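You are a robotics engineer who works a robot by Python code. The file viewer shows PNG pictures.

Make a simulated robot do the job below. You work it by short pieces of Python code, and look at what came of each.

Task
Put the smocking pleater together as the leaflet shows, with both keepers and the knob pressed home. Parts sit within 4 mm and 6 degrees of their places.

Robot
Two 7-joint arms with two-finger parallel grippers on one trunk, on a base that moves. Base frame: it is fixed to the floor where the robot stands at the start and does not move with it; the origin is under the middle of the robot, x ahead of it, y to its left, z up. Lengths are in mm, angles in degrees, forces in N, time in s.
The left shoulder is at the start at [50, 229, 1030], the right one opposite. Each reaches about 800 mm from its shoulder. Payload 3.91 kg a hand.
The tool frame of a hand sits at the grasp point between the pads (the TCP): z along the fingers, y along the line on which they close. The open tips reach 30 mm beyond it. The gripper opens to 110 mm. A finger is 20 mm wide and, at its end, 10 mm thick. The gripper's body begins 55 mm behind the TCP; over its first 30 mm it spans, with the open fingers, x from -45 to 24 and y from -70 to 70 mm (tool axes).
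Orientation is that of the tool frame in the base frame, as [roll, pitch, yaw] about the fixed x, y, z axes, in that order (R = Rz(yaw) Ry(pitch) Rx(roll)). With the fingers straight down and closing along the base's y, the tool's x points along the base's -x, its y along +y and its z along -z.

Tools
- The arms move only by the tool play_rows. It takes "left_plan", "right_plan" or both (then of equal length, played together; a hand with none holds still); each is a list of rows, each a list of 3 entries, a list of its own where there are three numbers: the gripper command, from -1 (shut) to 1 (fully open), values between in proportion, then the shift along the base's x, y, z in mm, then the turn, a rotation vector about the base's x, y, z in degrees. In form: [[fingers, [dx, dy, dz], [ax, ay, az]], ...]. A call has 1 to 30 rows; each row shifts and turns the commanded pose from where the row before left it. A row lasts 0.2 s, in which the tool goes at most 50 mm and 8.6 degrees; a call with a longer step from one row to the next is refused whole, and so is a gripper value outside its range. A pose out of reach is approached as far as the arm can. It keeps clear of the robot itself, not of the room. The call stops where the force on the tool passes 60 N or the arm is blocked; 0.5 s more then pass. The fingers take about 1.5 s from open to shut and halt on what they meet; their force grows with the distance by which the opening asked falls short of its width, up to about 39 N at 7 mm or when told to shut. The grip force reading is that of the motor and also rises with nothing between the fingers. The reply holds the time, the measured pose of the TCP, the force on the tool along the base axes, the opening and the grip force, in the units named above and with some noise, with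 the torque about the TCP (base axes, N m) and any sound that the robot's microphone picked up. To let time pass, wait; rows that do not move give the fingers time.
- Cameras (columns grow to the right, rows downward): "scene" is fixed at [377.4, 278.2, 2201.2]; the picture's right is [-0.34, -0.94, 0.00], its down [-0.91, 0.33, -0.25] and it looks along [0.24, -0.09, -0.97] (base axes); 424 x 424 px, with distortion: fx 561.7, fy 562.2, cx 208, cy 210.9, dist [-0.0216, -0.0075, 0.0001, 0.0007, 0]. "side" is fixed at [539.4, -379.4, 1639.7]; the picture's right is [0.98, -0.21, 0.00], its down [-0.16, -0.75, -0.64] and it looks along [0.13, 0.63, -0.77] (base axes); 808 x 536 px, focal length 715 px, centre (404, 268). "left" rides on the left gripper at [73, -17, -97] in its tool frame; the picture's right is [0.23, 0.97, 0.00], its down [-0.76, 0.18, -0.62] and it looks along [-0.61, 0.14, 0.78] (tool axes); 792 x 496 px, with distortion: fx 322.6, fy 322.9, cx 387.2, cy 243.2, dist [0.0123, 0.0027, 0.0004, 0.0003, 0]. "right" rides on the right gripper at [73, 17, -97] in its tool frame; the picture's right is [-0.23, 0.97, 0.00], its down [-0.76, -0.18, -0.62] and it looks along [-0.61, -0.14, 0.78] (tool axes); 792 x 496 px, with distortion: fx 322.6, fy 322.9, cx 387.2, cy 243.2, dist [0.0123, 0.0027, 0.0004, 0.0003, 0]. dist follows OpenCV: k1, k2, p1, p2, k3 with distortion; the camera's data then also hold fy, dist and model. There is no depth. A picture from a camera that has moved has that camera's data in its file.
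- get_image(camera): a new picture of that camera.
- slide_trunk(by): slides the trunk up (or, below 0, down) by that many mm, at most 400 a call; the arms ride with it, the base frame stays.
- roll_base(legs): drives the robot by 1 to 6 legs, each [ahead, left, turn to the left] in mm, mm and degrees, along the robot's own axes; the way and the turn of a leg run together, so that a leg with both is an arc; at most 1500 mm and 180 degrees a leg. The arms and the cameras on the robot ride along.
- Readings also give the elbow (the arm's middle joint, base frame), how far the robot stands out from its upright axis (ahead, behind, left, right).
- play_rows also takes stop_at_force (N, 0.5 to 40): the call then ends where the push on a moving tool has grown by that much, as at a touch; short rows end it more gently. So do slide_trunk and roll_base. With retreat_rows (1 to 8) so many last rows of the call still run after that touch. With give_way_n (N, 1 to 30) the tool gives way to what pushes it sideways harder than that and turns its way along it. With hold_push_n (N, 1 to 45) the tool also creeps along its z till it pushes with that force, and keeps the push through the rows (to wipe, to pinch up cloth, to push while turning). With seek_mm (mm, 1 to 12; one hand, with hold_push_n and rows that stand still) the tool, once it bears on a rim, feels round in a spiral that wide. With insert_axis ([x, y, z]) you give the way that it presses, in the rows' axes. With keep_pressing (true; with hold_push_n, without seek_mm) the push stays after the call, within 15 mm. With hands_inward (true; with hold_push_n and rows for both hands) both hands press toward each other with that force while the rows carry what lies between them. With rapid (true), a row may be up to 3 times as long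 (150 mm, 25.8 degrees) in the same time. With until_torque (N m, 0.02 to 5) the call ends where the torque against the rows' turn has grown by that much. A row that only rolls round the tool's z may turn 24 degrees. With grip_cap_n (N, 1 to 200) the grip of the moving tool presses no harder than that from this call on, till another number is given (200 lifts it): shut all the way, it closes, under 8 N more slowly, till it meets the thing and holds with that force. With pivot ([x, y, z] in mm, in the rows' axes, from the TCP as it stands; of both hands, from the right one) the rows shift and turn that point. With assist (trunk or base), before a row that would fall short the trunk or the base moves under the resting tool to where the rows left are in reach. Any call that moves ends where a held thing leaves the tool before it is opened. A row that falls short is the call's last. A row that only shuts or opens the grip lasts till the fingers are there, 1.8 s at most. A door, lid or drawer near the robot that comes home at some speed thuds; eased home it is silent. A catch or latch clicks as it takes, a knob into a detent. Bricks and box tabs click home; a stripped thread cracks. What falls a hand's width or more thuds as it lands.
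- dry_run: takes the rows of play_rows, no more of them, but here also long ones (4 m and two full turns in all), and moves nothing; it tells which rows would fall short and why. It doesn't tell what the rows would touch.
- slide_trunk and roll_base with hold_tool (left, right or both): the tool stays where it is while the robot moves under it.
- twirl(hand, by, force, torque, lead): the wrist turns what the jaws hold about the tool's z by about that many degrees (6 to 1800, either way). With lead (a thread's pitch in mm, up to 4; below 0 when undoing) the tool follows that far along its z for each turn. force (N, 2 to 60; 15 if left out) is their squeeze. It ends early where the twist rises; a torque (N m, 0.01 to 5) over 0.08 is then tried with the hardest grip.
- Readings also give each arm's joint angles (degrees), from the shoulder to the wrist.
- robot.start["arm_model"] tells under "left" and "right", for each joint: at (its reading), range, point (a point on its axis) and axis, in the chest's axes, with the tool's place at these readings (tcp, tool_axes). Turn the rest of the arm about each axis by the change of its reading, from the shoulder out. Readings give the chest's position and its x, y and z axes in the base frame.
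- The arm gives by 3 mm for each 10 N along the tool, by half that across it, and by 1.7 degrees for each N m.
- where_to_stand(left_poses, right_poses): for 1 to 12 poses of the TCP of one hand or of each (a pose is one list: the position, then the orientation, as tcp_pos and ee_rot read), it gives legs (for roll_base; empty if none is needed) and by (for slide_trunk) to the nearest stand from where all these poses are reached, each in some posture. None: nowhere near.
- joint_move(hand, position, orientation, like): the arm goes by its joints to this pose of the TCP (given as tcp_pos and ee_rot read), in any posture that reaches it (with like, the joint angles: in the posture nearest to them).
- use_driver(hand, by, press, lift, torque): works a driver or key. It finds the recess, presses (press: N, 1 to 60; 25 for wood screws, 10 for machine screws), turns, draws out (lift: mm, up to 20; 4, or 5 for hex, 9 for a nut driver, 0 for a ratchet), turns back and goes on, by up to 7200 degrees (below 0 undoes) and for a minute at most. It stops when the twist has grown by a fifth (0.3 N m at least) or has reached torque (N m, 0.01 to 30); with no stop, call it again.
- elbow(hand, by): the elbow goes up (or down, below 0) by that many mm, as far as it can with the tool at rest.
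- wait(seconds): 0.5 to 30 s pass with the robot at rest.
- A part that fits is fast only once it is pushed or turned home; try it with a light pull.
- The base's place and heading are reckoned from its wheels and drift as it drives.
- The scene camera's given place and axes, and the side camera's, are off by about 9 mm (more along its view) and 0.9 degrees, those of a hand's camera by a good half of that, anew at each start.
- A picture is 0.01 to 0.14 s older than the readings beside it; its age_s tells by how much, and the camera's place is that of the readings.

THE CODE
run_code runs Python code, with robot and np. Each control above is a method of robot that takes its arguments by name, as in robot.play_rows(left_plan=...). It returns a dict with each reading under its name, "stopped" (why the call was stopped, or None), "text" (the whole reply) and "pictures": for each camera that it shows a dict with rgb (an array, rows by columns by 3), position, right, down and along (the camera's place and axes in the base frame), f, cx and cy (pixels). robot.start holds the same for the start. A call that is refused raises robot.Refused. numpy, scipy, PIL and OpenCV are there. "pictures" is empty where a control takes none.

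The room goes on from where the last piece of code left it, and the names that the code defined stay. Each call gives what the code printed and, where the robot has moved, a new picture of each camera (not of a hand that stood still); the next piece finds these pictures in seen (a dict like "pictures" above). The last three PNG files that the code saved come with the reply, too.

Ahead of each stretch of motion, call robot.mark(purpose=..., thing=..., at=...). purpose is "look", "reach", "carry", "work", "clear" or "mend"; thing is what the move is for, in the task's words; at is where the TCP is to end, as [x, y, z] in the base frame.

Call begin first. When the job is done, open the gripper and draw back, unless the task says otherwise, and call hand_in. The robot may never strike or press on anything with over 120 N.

Request:
begin()

```text
The code runs in /workdir/runs/start0.
t: 0.0
left_tcp_pos: [370.2, 244.7, 1143.1]
left_ee_rot: [180.0, 0.0, -179.9]
left_contact_force: [0.6, 0.3, 0.2]
left_ft_torque: [0.02, 0.01, 0.03]
left_gripper_width: 110.0
left_grasp_force: 0.1
left_joint angles: [-15.6, 141.3, 45.0, 94.8, 141.2, -99.9, 37.7]
left_elbow: [131.0, 411.3, 1267.9]
right_tcp_pos: [403.5, -102.3, 1145.0]
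right_ee_rot: [180.0, 0.1, 179.9]
right_contact_force: [0.6, 0.5, 0.4]
right_ft_torque: [-0.02, 0.01, -0.01]
right_gripper_width: 109.8
right_grasp_force: 0.2
right_joint angles: [125.0, 25.2, -81.4, 82.9, -58.7, 115.2, -112.6]
right_elbow: [285.9, -344.0, 1195.1]
trunk travel left (down, up): [-250.0, 253.0]
robot x, y, heading: [3.2, -1.4, -0.0]
stands out: [449.0, 295.0, 487.0, 409.0]
chest position: [-0.1, -0.1, 1029.6]
chest axes: [[1.0, 0.0, 0.0], [0.0, 1.0, 0.0], [0.0, 0.0, 1.0]]
at 0 s; pictures: scene, right, left, side
```

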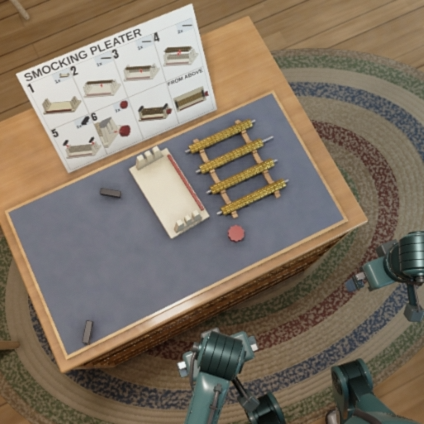

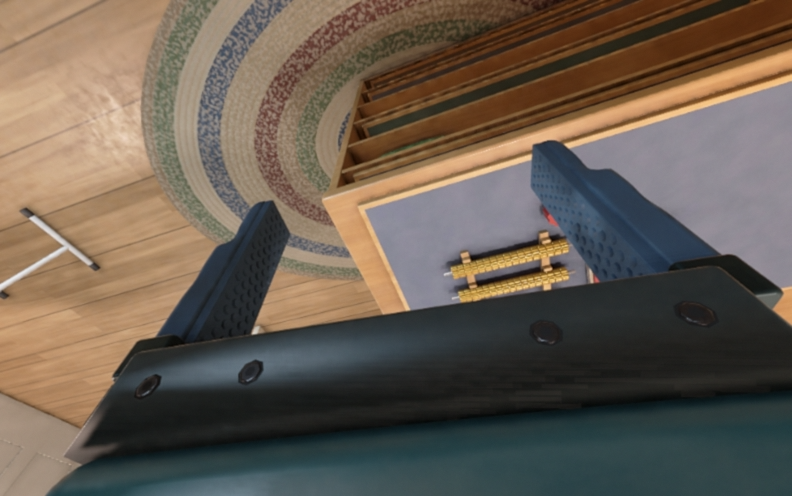

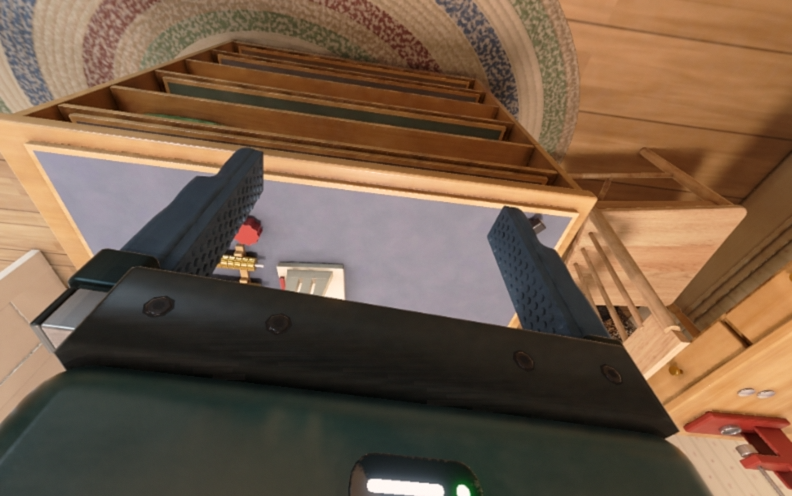

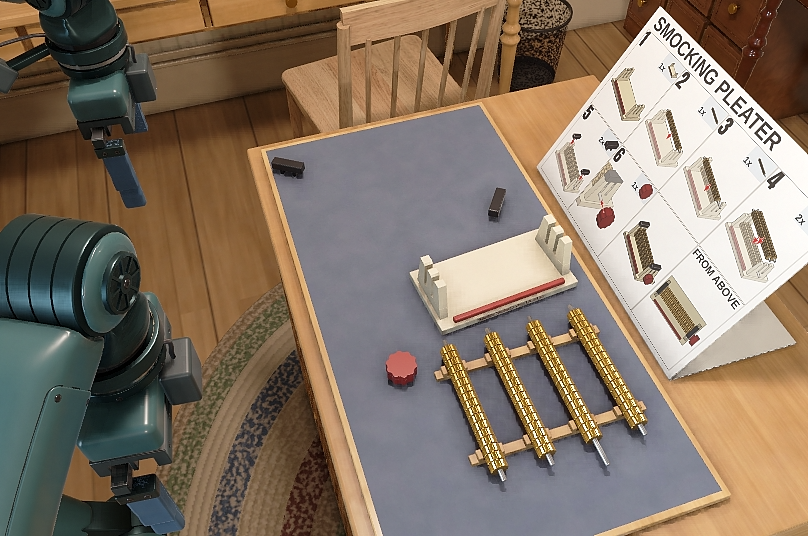

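```python
from PIL import Image
import cv2
print(robot.start.keys())
P=robot.start['pictures']
for k,v in P.items():
    print(k,{a:(b if a!='rgb' else b.shape) for a,b in v.items()})
def crop(pic,box,s,name):
    im=Image.fromarray(pic['rgb'] if isinstance(pic,dict) else pic).crop(box)
    im=im.resize((int(im.width*s),int(im.height*s)),Image.LANCZOS); im.save(name)
crop(P['side'],(530,0,808,390),3.5,'a.png')
crop(P['scene'],(10,0,230,180),6,'b.png')
crop(P['side'],(370,170,680,500),4,'c.png')
print(robot.start['arm_model'])
```

```text
dict_keys(['stopped', 'text', 't', 'left_tcp_pos', 'left_ee_rot', 'left_contact_force', 'left_ft_torque', 'left_gripper_width', 'left_grasp_force', 'left_joint angles', 'left_elbow', 'right_tcp_pos', 'right_ee_rot', 'right_contact_force', 'right_ft_torque', 'right_gripper_width', 'right_grasp_force', 'right_joint angles', 'right_elbow', 'trunk travel left (down, up)', 'robot x, y, heading', 'stands out', 'chest position', 'chest axes', 'pictures', 'arm_model'])
scene {'position': array([ 377.4,  278.2, 2201.2]), 'right': array([-0.3404, -0.9403,  0.    ]), 'down': array([-0.9095,  0.3292, -0.2539]), 'along': array([ 0.2387, -0.0864, -0.9672]), 'f': 561.7, 'cx': 208.0, 'cy': 210.9, 'fy': 562.2, 'dist': array([-0.0216, -0.0075,  0.0001,  0.0007,  0.    ]), 'model': 'radial', 'age_s': 0.018, 'rgb': (424, 424, 3)}
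right {'position': array([ 331.5,  -86.4, 1242. ]), 'right': array([ 2.270e-01,  9.739e-01, -9.000e-04]), 'down': array([ 0.7626, -0.1772,  0.6221]), 'along': array([ 0.6057, -0.1418, -0.7829]), 'f': 322.6, 'cx': 387.2, 'cy': 243.2, 'fy': 322.9, 'dist': array([0.0123, 0.0027, 0.0004, 0.0003, 0.    ]), 'model': 'radial', 'age_s': 0.018, 'rgb': (496, 792, 3)}
left {'position': array([ 297.8,  226.4, 1242. ]), 'right': array([-2.273e-01,  9.739e-01, -1.000e-04]), 'down': array([0.7615, 0.1777, 0.6233]), 'along': array([ 0.6069,  0.1416, -0.7821]), 'f': 322.6, 'cx': 387.2, 'cy': 243.2, 'fy': 322.9, 'dist': array([0.0123, 0.0027, 0.0004, 0.0003, 0.    ]), 'model': 'radial', 'age_s': 0.023, 'rgb': (496, 792, 3)}
side {'position': array([ 539.4, -379.4, 1639.7]), 'right': array([ 0.978 , -0.2086,  0.    ]), 'down': array([-0.16  , -0.7501, -0.6417]), 'along': array([ 0.1338,  0.6276, -0.767 ]), 'f': 715.4, 'cx': 404.0, 'cy': 268.0, 'age_s': 0.028, 'rgb': (536, 808, 3)}
{'left': {'at': [-15.63, 141.28, 44.97, 94.76, 141.24, -99.86, 37.67], 'range': [[-66.0, 170.0], [-23.0, 147.0], [-147.0, 147.0], [2.0, 144.0], [-164.0, 164.0], [-115.0, 115.0], [-172.0, 172.0]], 'point': [[50.0, 164.6, 0.0], [50.0, 229.0, 0.0], [69.5, 287.2, 69.9], [131.2, 411.9, 237.6], [211.6, 365.7, 269.5], [370.7, 243.0, 304.6], [370.8, 243.0, 249.6]], 'axis': [[0.0, -1.0, 0.0], [0.963, 0.0, -0.2693], [-0.2102, -0.6255, -0.7514], [0.5614, 0.552, -0.6165], [-0.7802, 0.6014, -0.1719], [-0.6105, -0.792, -0.0003], [-0.0007, 0.0001, 1.0]], 'slides': [False, False, False, False, False, False, False], 'tcp': [370.9, 243.0, 114.6], 'tool_axes': [[-1.0, -0.0008, -0.0007], [-0.0008, 1.0, -0.0001], [0.0007, -0.0001, -1.0]]}, 'right': {'at': [124.99, 25.16, -81.37, 82.85, -58.71, 115.16, -112.55], 'range': [[-66.0, 170.0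], [-23.0, 147.0], [-147.0, 147.0], [2.0, 144.0], [-164.0, 164.0], [-115.0, 115.0], [-172.0, 172.0]], 'point': [[50.0, -164.6, 0.0], [50.0, -229.0, 0.0], [119.0, -268.5, 48.3], [285.1, -342.9, 168.2], [332.6, -273.4, 218.4], [403.7, -103.0, 305.3], [403.7, -103.0, 250.3]], 'axis': [[0.0, -1.0, 0.0], [0.5734, 0.0, -0.8193], [0.7416, -0.4251, 0.519], [-0.6191, -0.1358, 0.7735], [0.3486, 0.8351, 0.4256], [-0.9229, 0.3851, 0.0004], [-0.0002, 0.0006, -1.0]], 'slides': [False, False, False, False, False, False, False], 'tcp': [403.7, -102.9, 115.3], 'tool_axes': [[-1.0, 0.0016, 0.0002], [0.0016, 1.0, 0.0006], [-0.0002, 0.0006, -1.0]]}}
at 0 s; pictures: a.png, b.png, c.png
```

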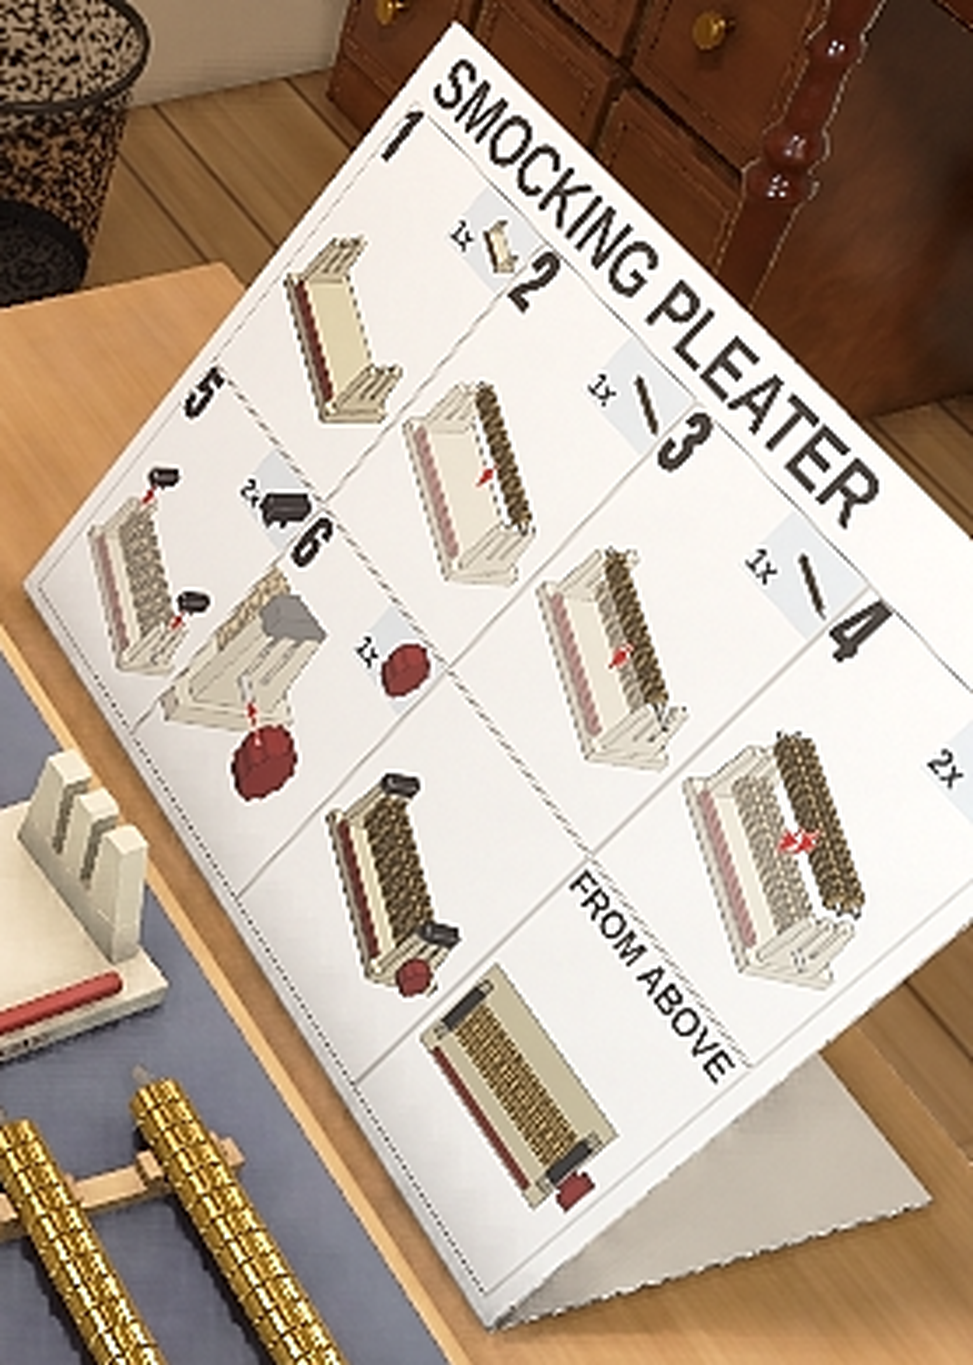

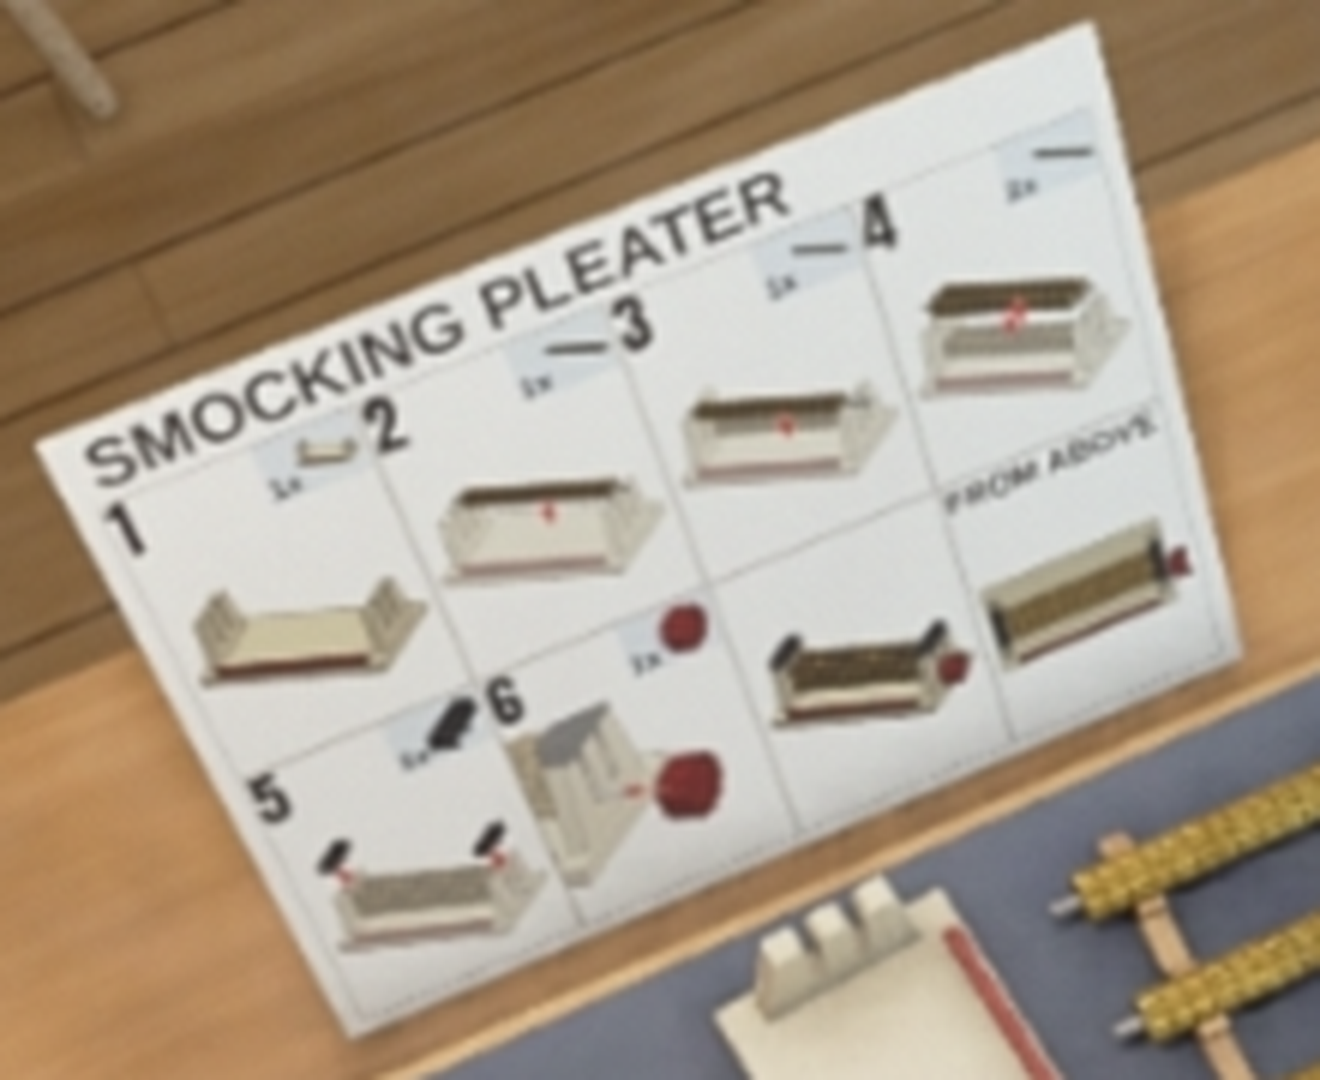

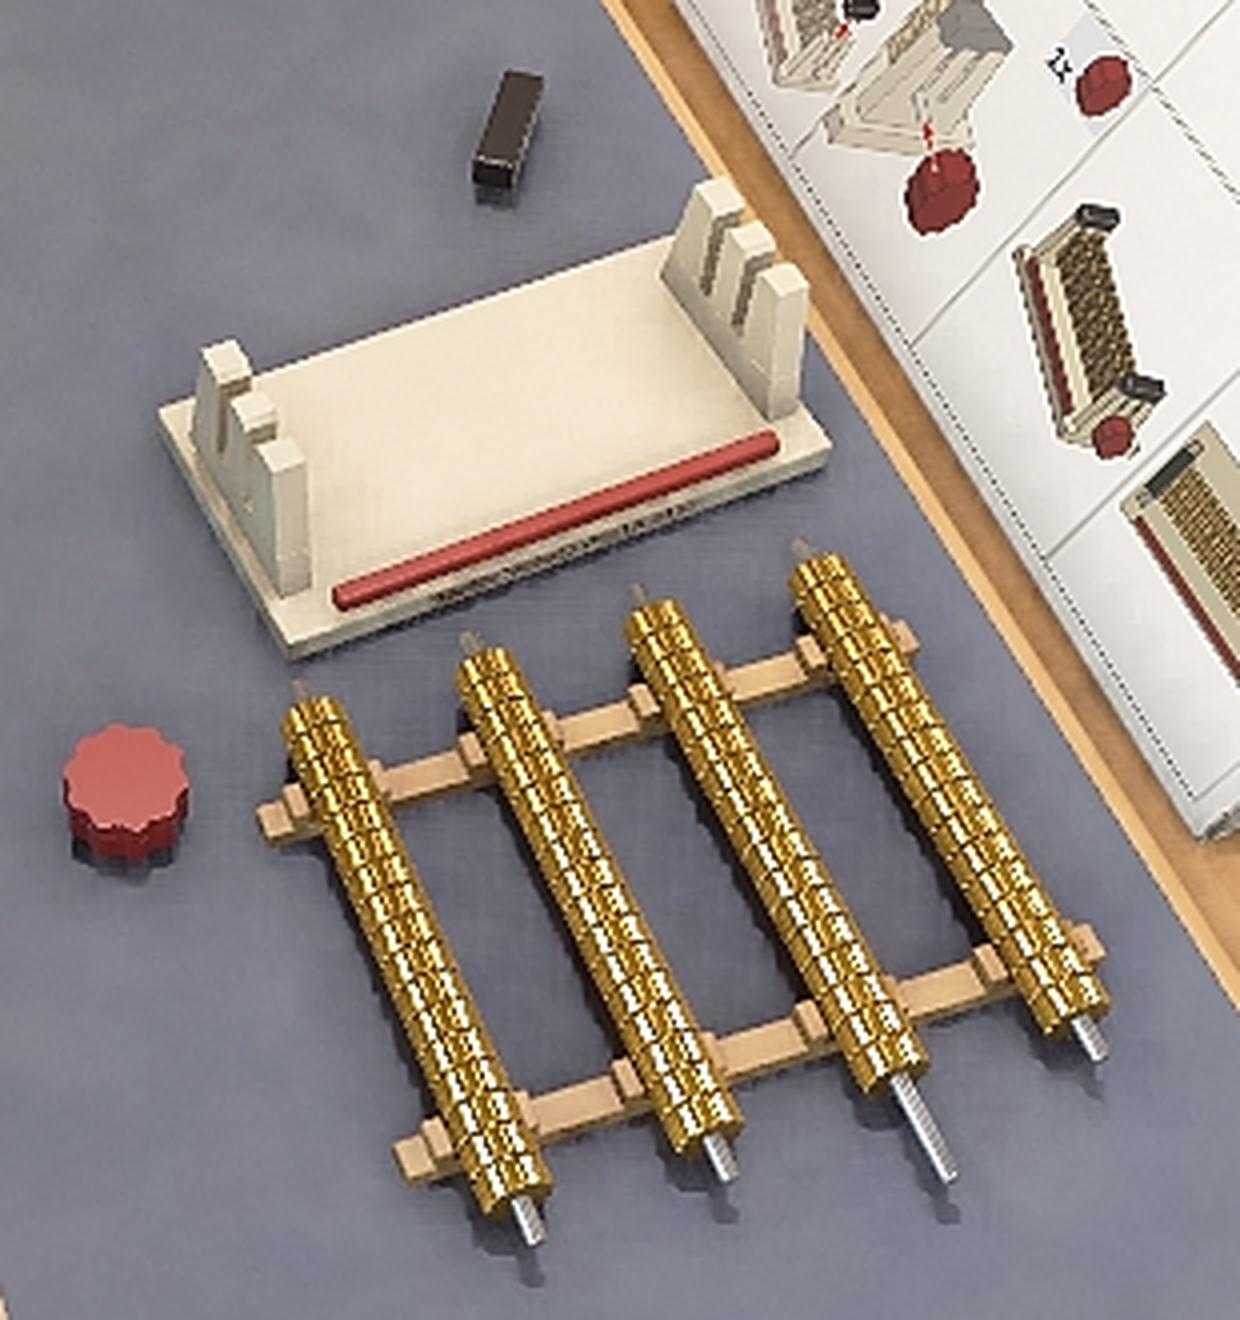

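```python
def avg(cam,n=8):
    ims=[];
    for i in range(n):
        r=robot.get_image(camera=cam); p=r['pictures'][cam]; ims.append(p['rgb'].astype(float))
    q=dict(p); q['rgb']=np.clip(np.mean(ims,0),0,255).astype(np.uint8); return q
S0=avg('side'); C0=avg('scene')
def ray(p,uv):
    K=np.array([[p['f'],0,p['cx']],[0,p.get('fy',p['f']),p['cy']],[0,0,1]],float)
    d=np.array(p.get('dist',np.zeros(5)),float)
    n=cv2.undistortPoints(np.array([[uv]],float),K,d)[0,0]
    v=n[0]*np.array(p['right'])+n[1]*np.array(p['down'])+np.array(p['along'])
    return np.array(p['position'],float),v/np.linalg.norm(v)
def proj(p,X):
    X=np.atleast_2d(np.array(X,float))-np.array(p['position'])
    c=np.stack([X@np.array(p['right']),X@np.array(p['down']),X@np.array(p['along'])],1)
    K=np.array([[p['f'],0,p['cx']],[0,p.get('fy',p['f']),p['cy']],[0,0,1]],float)
    d=np.array(p.get('dist',np.zeros(5)),float)
    return cv2.projectPoints(c,np.zeros(3),np.zeros(3),K,d)[0][:,0]
def onz(p,uv,z):
    o,v=ray(p,uv); return o+v*(z-o[2])/v[2]
def tri(obs):
    A=np.zeros((3,3));b=np.zeros(3)
    for p,uv in obs:
        o,v=ray(p,uv);M=np.eye(3)-np.outer(v,v);A+=M;b+=M@o
    X=np.linalg.solve(A,b)
    return X,[np.round(proj(p,X)[0]-uv,1) for p,uv in obs]
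# leaflet corners
scn={'TL':(10+38/6-.5,443/6-.5),'TR':(10+1092/6-.5,20/6-.5),'BL':(10+355/6-.5,1037/6-.5),'BR':(10+1240/6-.5,657/6-.5)}
sd={'TL':(530+455/3.5-.5,20/3.5-.5),'BL':(530+25/3.5-.5,582/3.5-.5),'BR':(530+492/3.5-.5,1330/3.5-.5)}
L={}
for k in sd:
    L[k],e=tri([(C0,scn[k]),(S0,sd[k])]);print(k,L[k],e)
L['TR']=L['TL']+L['BR']-L['BL']
W,H=1800,1000
src=np.float32([proj(S0,L[k])[0] for k in ['TL','TR','BR','BL']])
M=cv2.getPerspectiveTransform(src,np.float32([[0,0],[W,0],[W,H],[0,H]]))
Image.fromarray(cv2.warpPerspective(S0['rgb'],M,(W,H),flags=cv2.INTER_CUBIC)).save('a.png')
src=np.float32([scn[k] for k in ['TL','TR','BR','BL']])
M=cv2.getPerspectiveTransform(src,np.float32([[0,0],[W,0],[W,H],[0,H]]))
Image.fromarray(cv2.warpPerspective(C0['rgb'],M,(W,H),flags=cv2.INTER_CUBIC)).save('b.png')
crop(C0,(70,100,310,360),5,'c.png')
```

```text
TL [1090.1169233   468.39088192 1094.82961523] [array([-0.3, -1.7]), array([-2.7,  1.1])]
BL [941.53544343 458.58636416 825.41389302] [array([-0.5, -1.8]), array([-2.9,  1. ])]
BR [986.1650404   35.43007072 808.64103643] [array([-0.3, -2.1]), array([-4.3,  1. ])]
at 0 s; pictures: a.png, b.png, c.png
```

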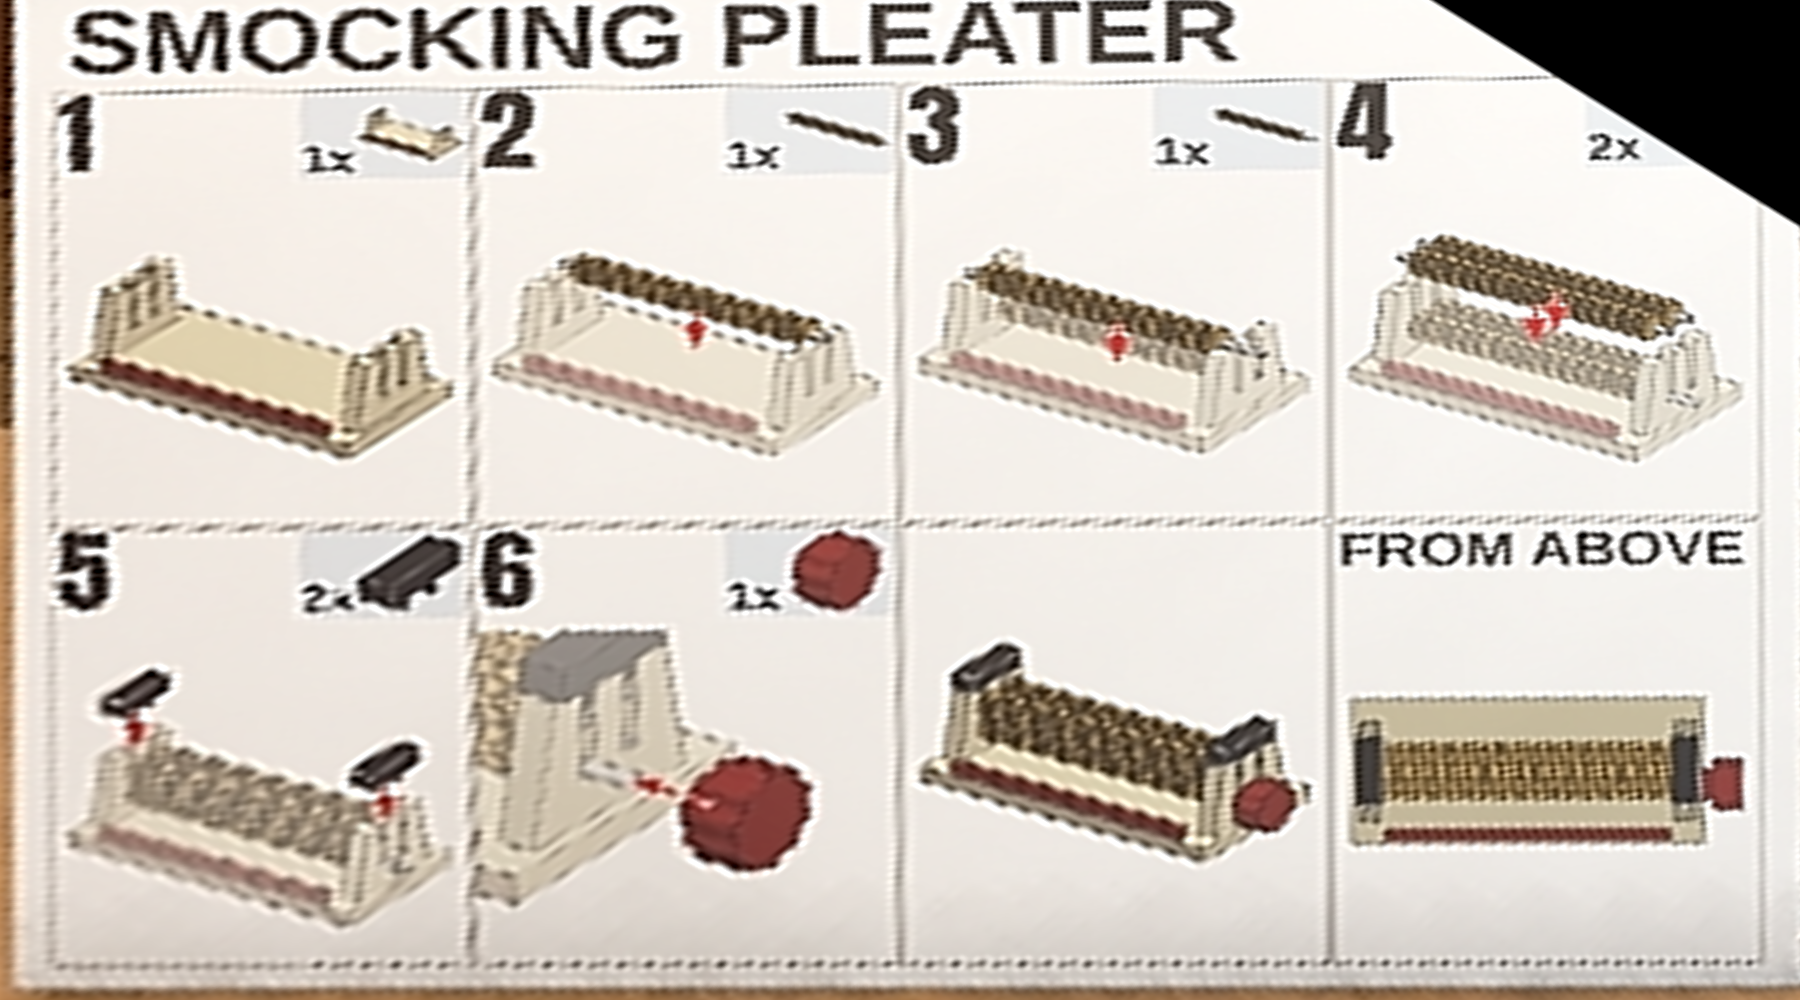

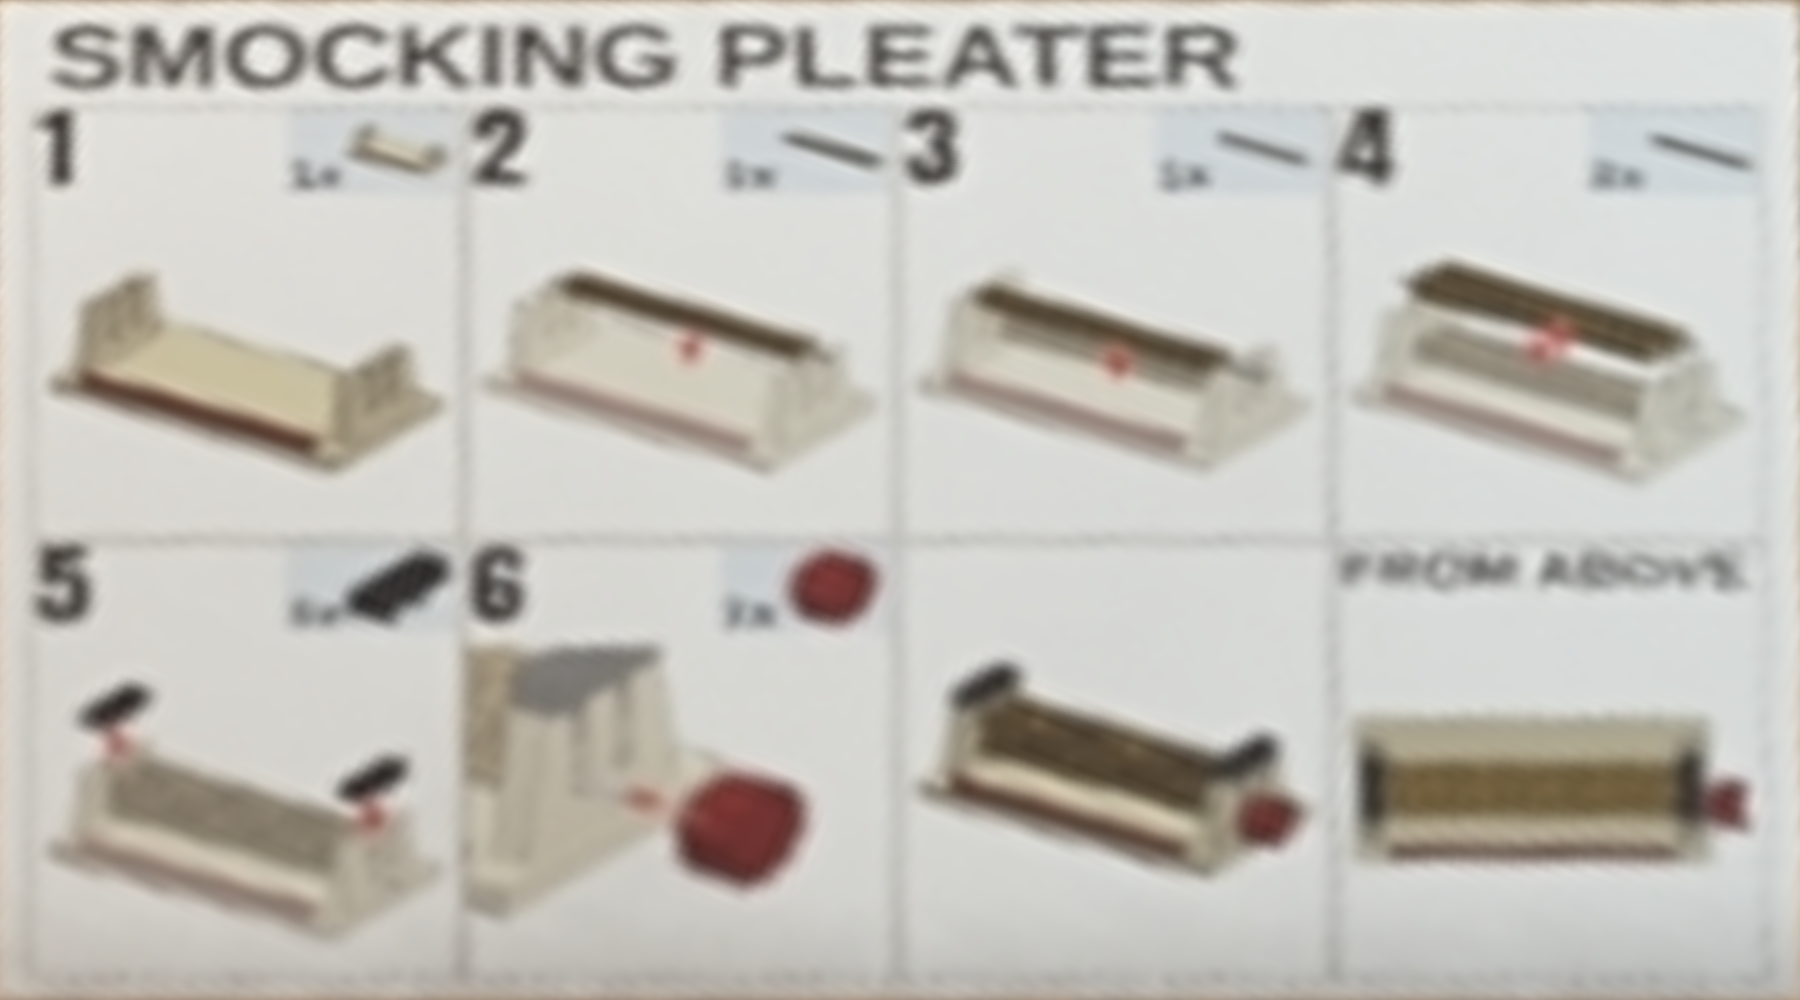

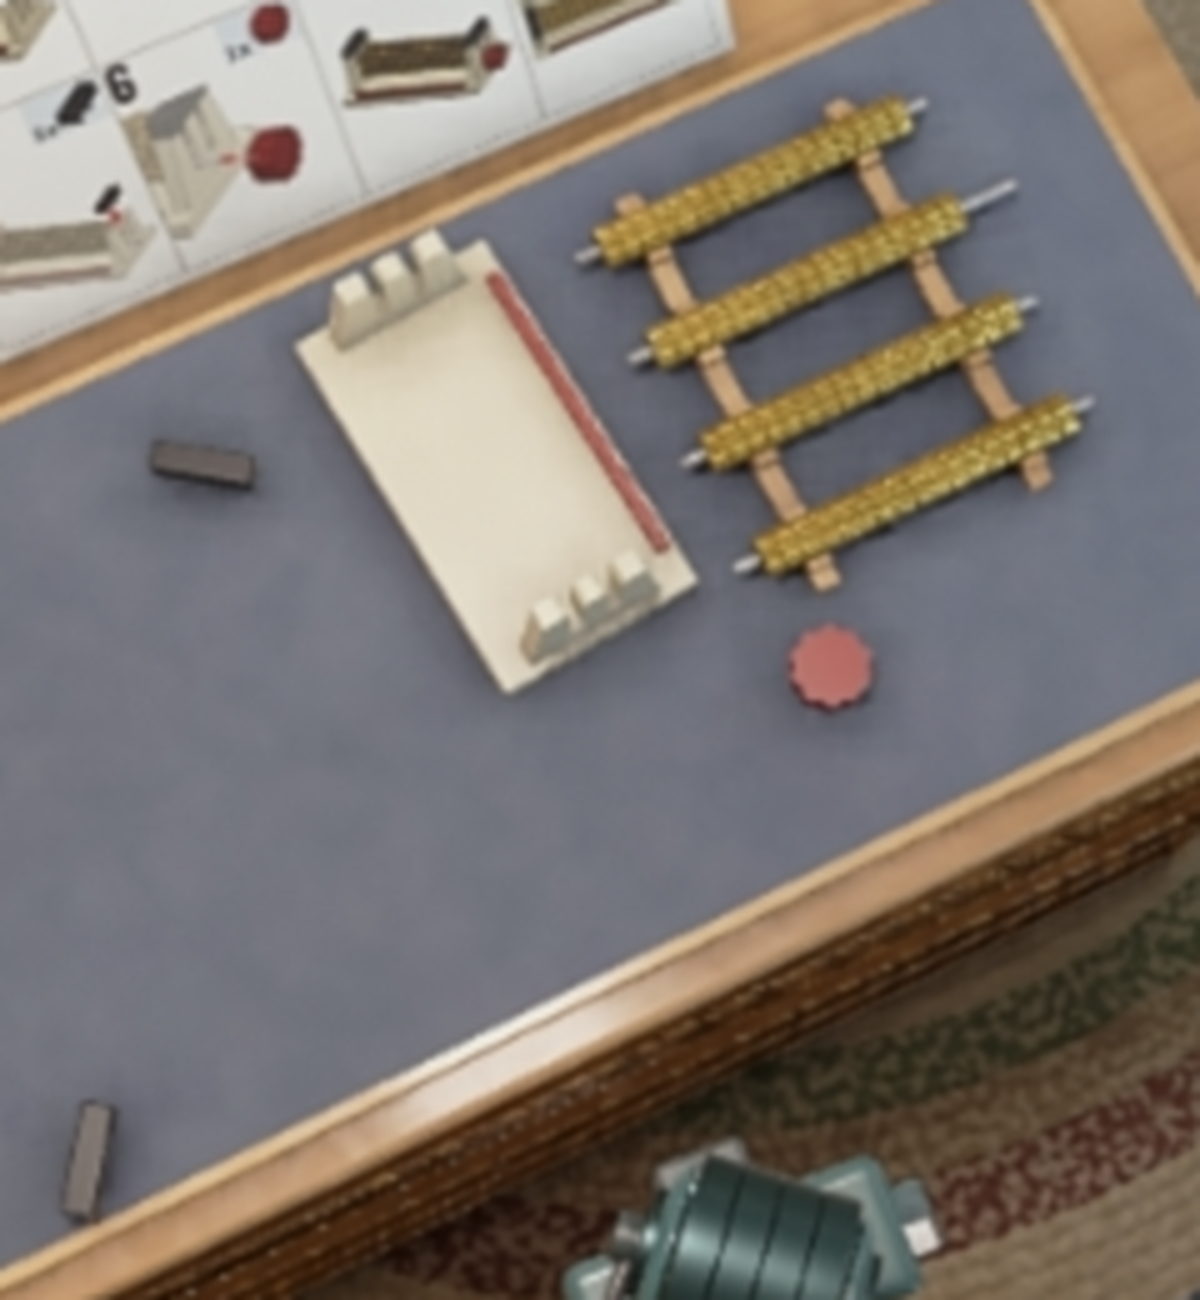

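```python
L0=avg('left',4); R0=avg('right',4)
from PIL import ImageDraw
def gcrop(pic,box,s,name,step=10,marks=None,gamma=1.0,lines=None):
    a=pic['rgb'] if isinstance(pic,dict) else pic
    if gamma!=1: a=(255*(a/255.)**gamma).astype(np.uint8)
    im=Image.fromarray(a).crop(box)
    im=im.resize((int(im.width*s),int(im.height*s)),Image.BICUBIC)
    d=ImageDraw.Draw(im)
    f=lambda u,v:((u-box[0]+.5)*s,(v-box[1]+.5)*s)
    if step:
        for u in range((box[0]//step+1)*step,box[2],step):
            x=f(u,0)[0]; d.line([(x,0),(x,8)],fill=(255,255,0)); d.text((x-8,9),str(u),fill=(255,255,0))
        for v in range((box[1]//step+1)*step,box[3],step):
            y=f(0,v)[1]; d.line([(0,y),(8,y)],fill=(255,255,0)); d.text((10,y-5),str(v),fill=(255,255,0))
    if marks is not None:
        for u,v in marks:
            x,y=f(u,v); d.line([(x-4,y),(x+4,y)],fill=(0,255,0)); d.line([(x,y-4),(x,y+4)],fill=(0,255,0))
    if lines is not None:
        for ln in lines:
            d.line([f(u,v) for u,v in ln],fill=(0,255,0))
    if name: im.save(name)
    return im
gcrop(S0,(400,200,590,345),8,'a.png')
gcrop(C0,(120,135,220,245),12,'b.png')
gcrop(S0,(240,90,540,230),5,'c.png',step=20,gamma=0.7)
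```

```text
at 0 s; pictures: a.png, b.png, c.png
```

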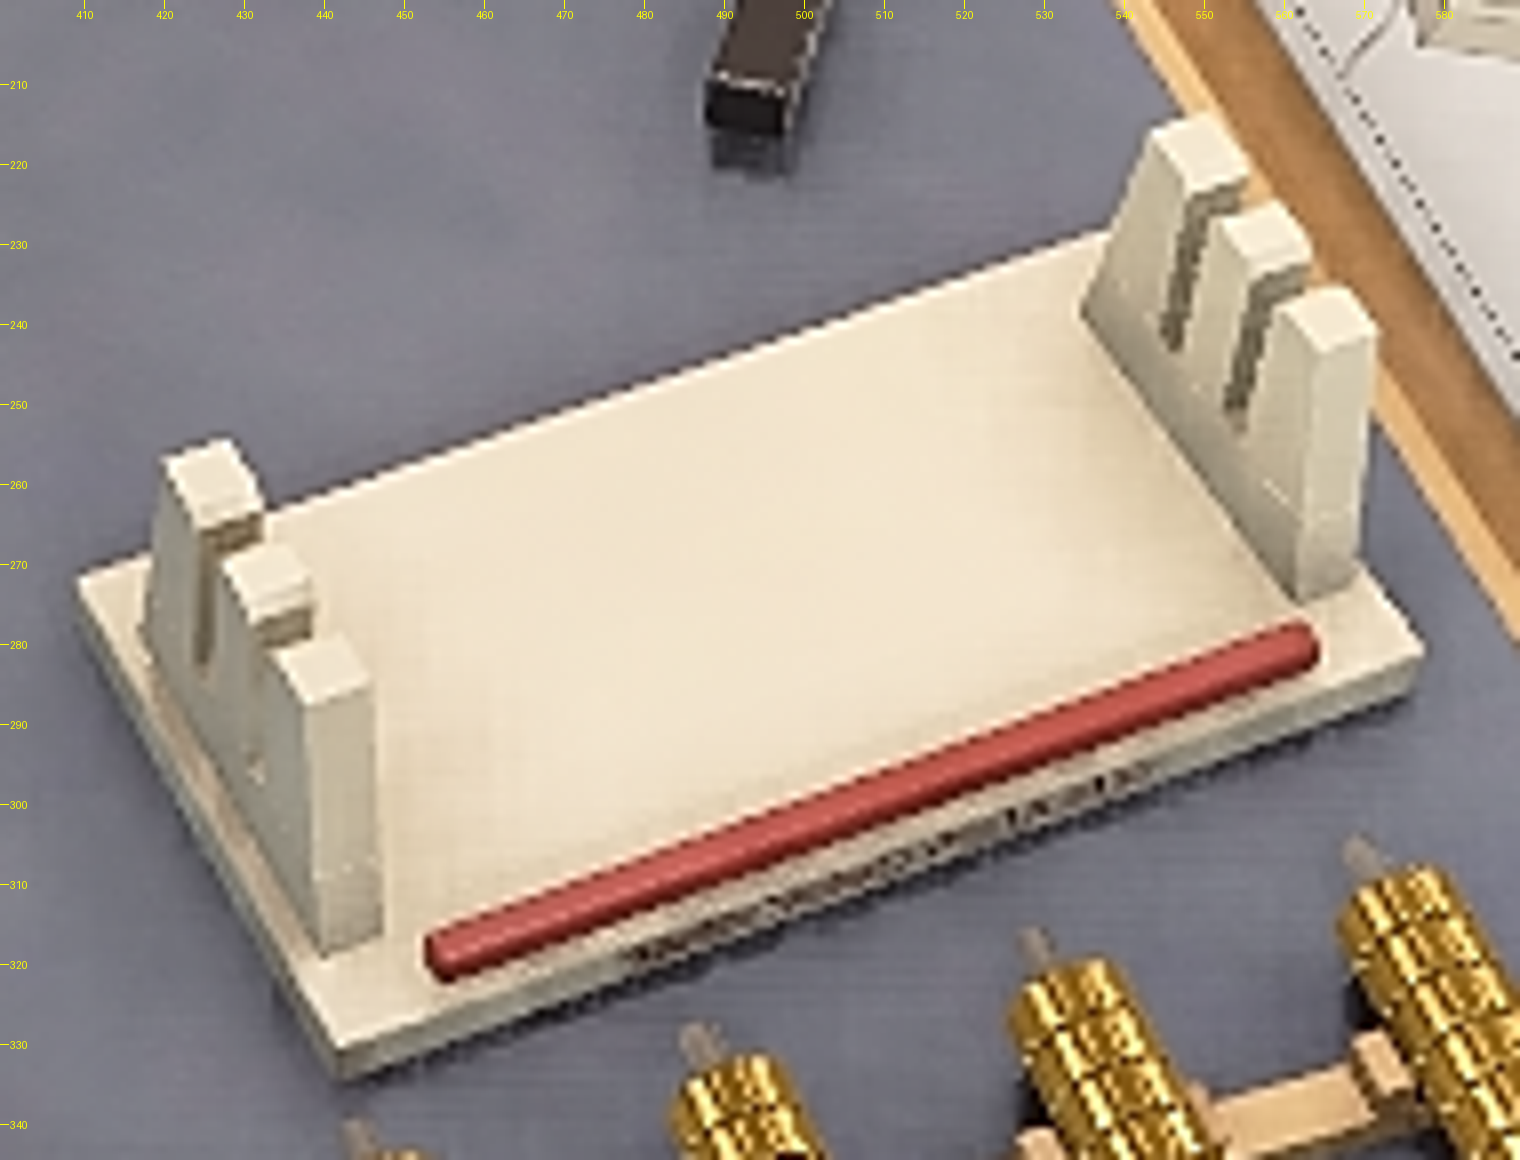

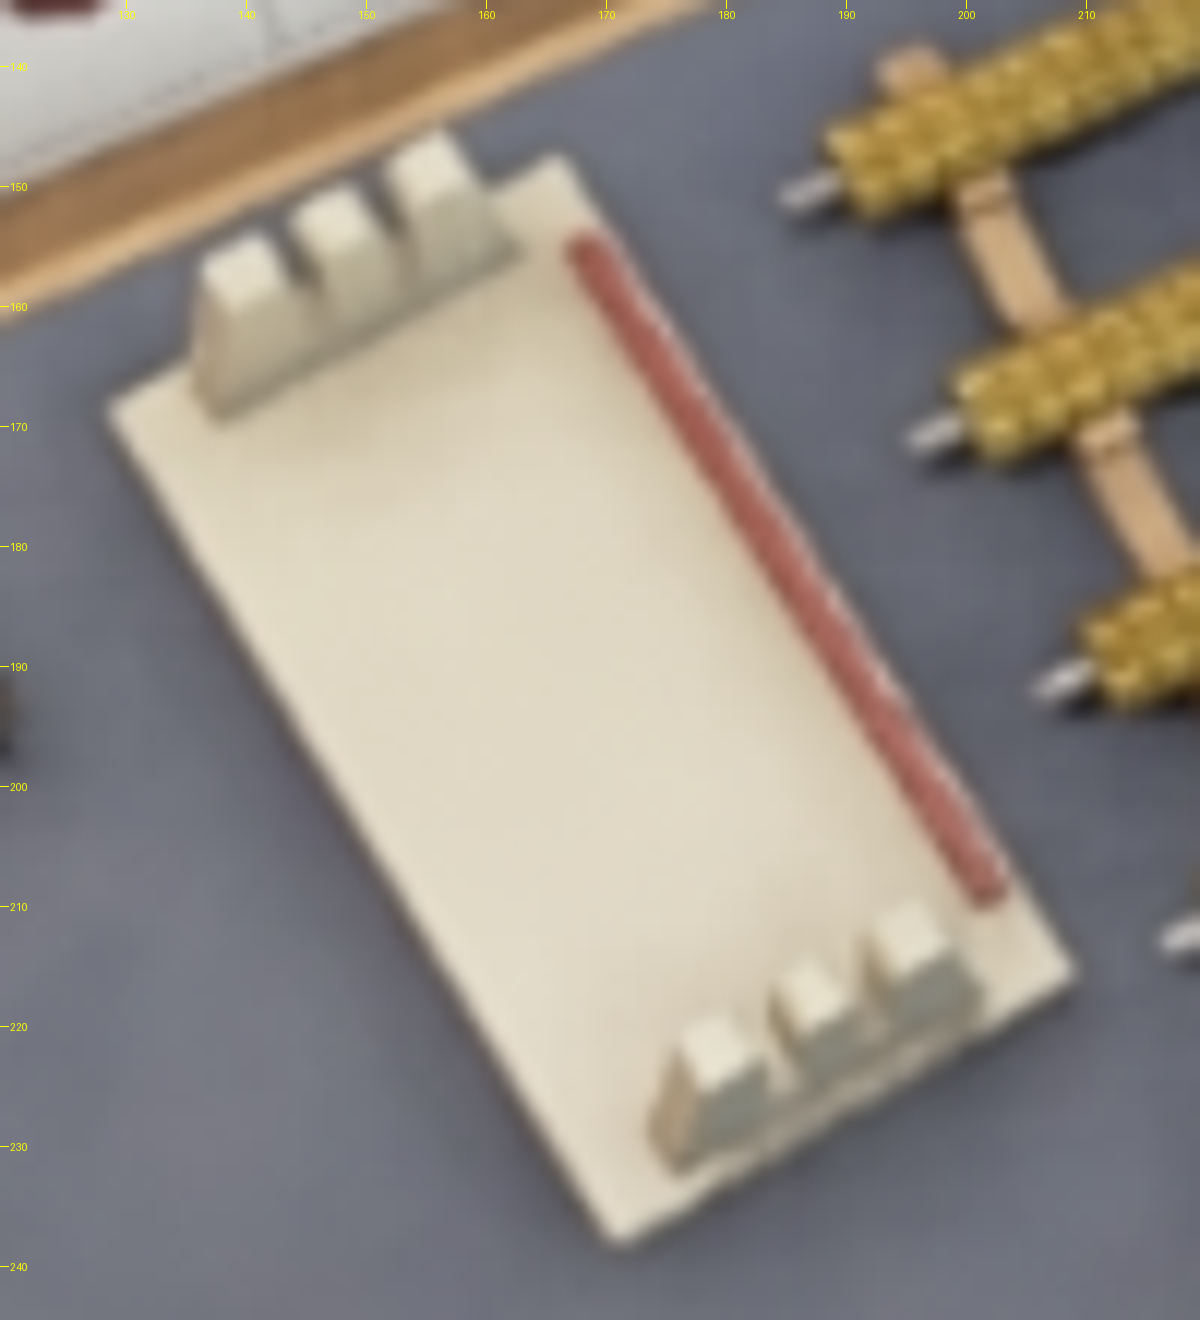

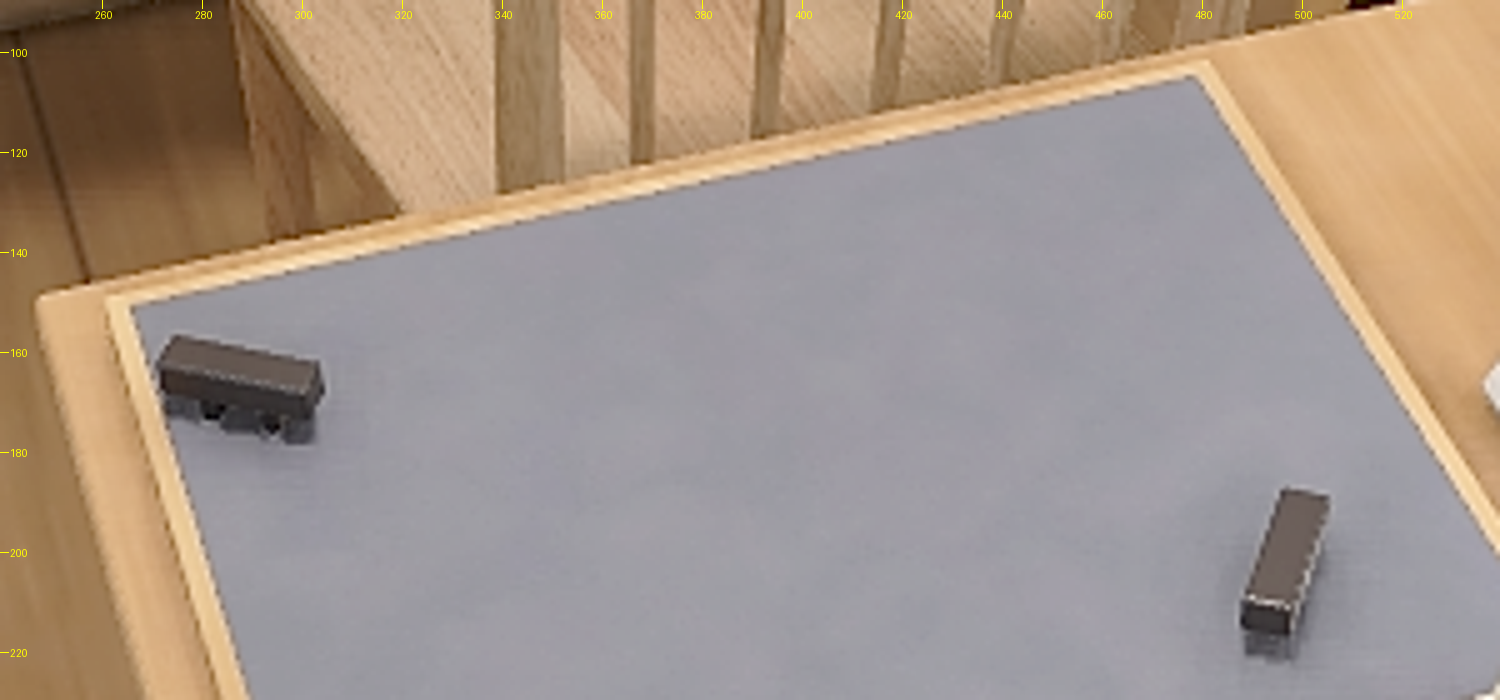

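```python
def tiles(items,name,r=14,s=10,cols=5,gamma=1.0):
    ims=[]
    for p,(u,v) in items:
        u0,v0=int(round(u)),int(round(v))
        ims.append(gcrop(p,(u0-r,v0-r,u0+r,v0+r),s,None,step=5,marks=[(u,v)],gamma=gamma))
    w=ims[0].width
    out=Image.new('RGB',((w+4)*min(cols,len(ims)),(w+4)*((len(ims)+cols-1)//cols)))
    for i,im in enumerate(ims): out.paste(im,((i%cols)*(w+4),(i//cols)*(w+4)))
    out.save(name)
tiles([(C0,(69,355)),(C0,(10,213)),(C0,(272,94)),(C0,(346,221)),(C0,(368,222)),
       (S0,(265.5,150.5)),(S0,(478.5,104)),(S0,(722,490)),(S0,(247,149)),(C0,(61,372)),
       (L0,(35,151)),(L0,(574,217)),(L0,(597,197)),(R0,(366,209)),(R0,(323,198)),
       (L0,(278,264)),(L0,(343,267)),(L0,(249,228)),(R0,(445,274)),(R0,(452,298))],'a.png')
gcrop(S0,(380,300,660,500),6,'b.png')
gcrop(C0,(175,110,300,250),10,'c.png')
```

```text
at 0 s; pictures: a.png, b.png, c.png
```

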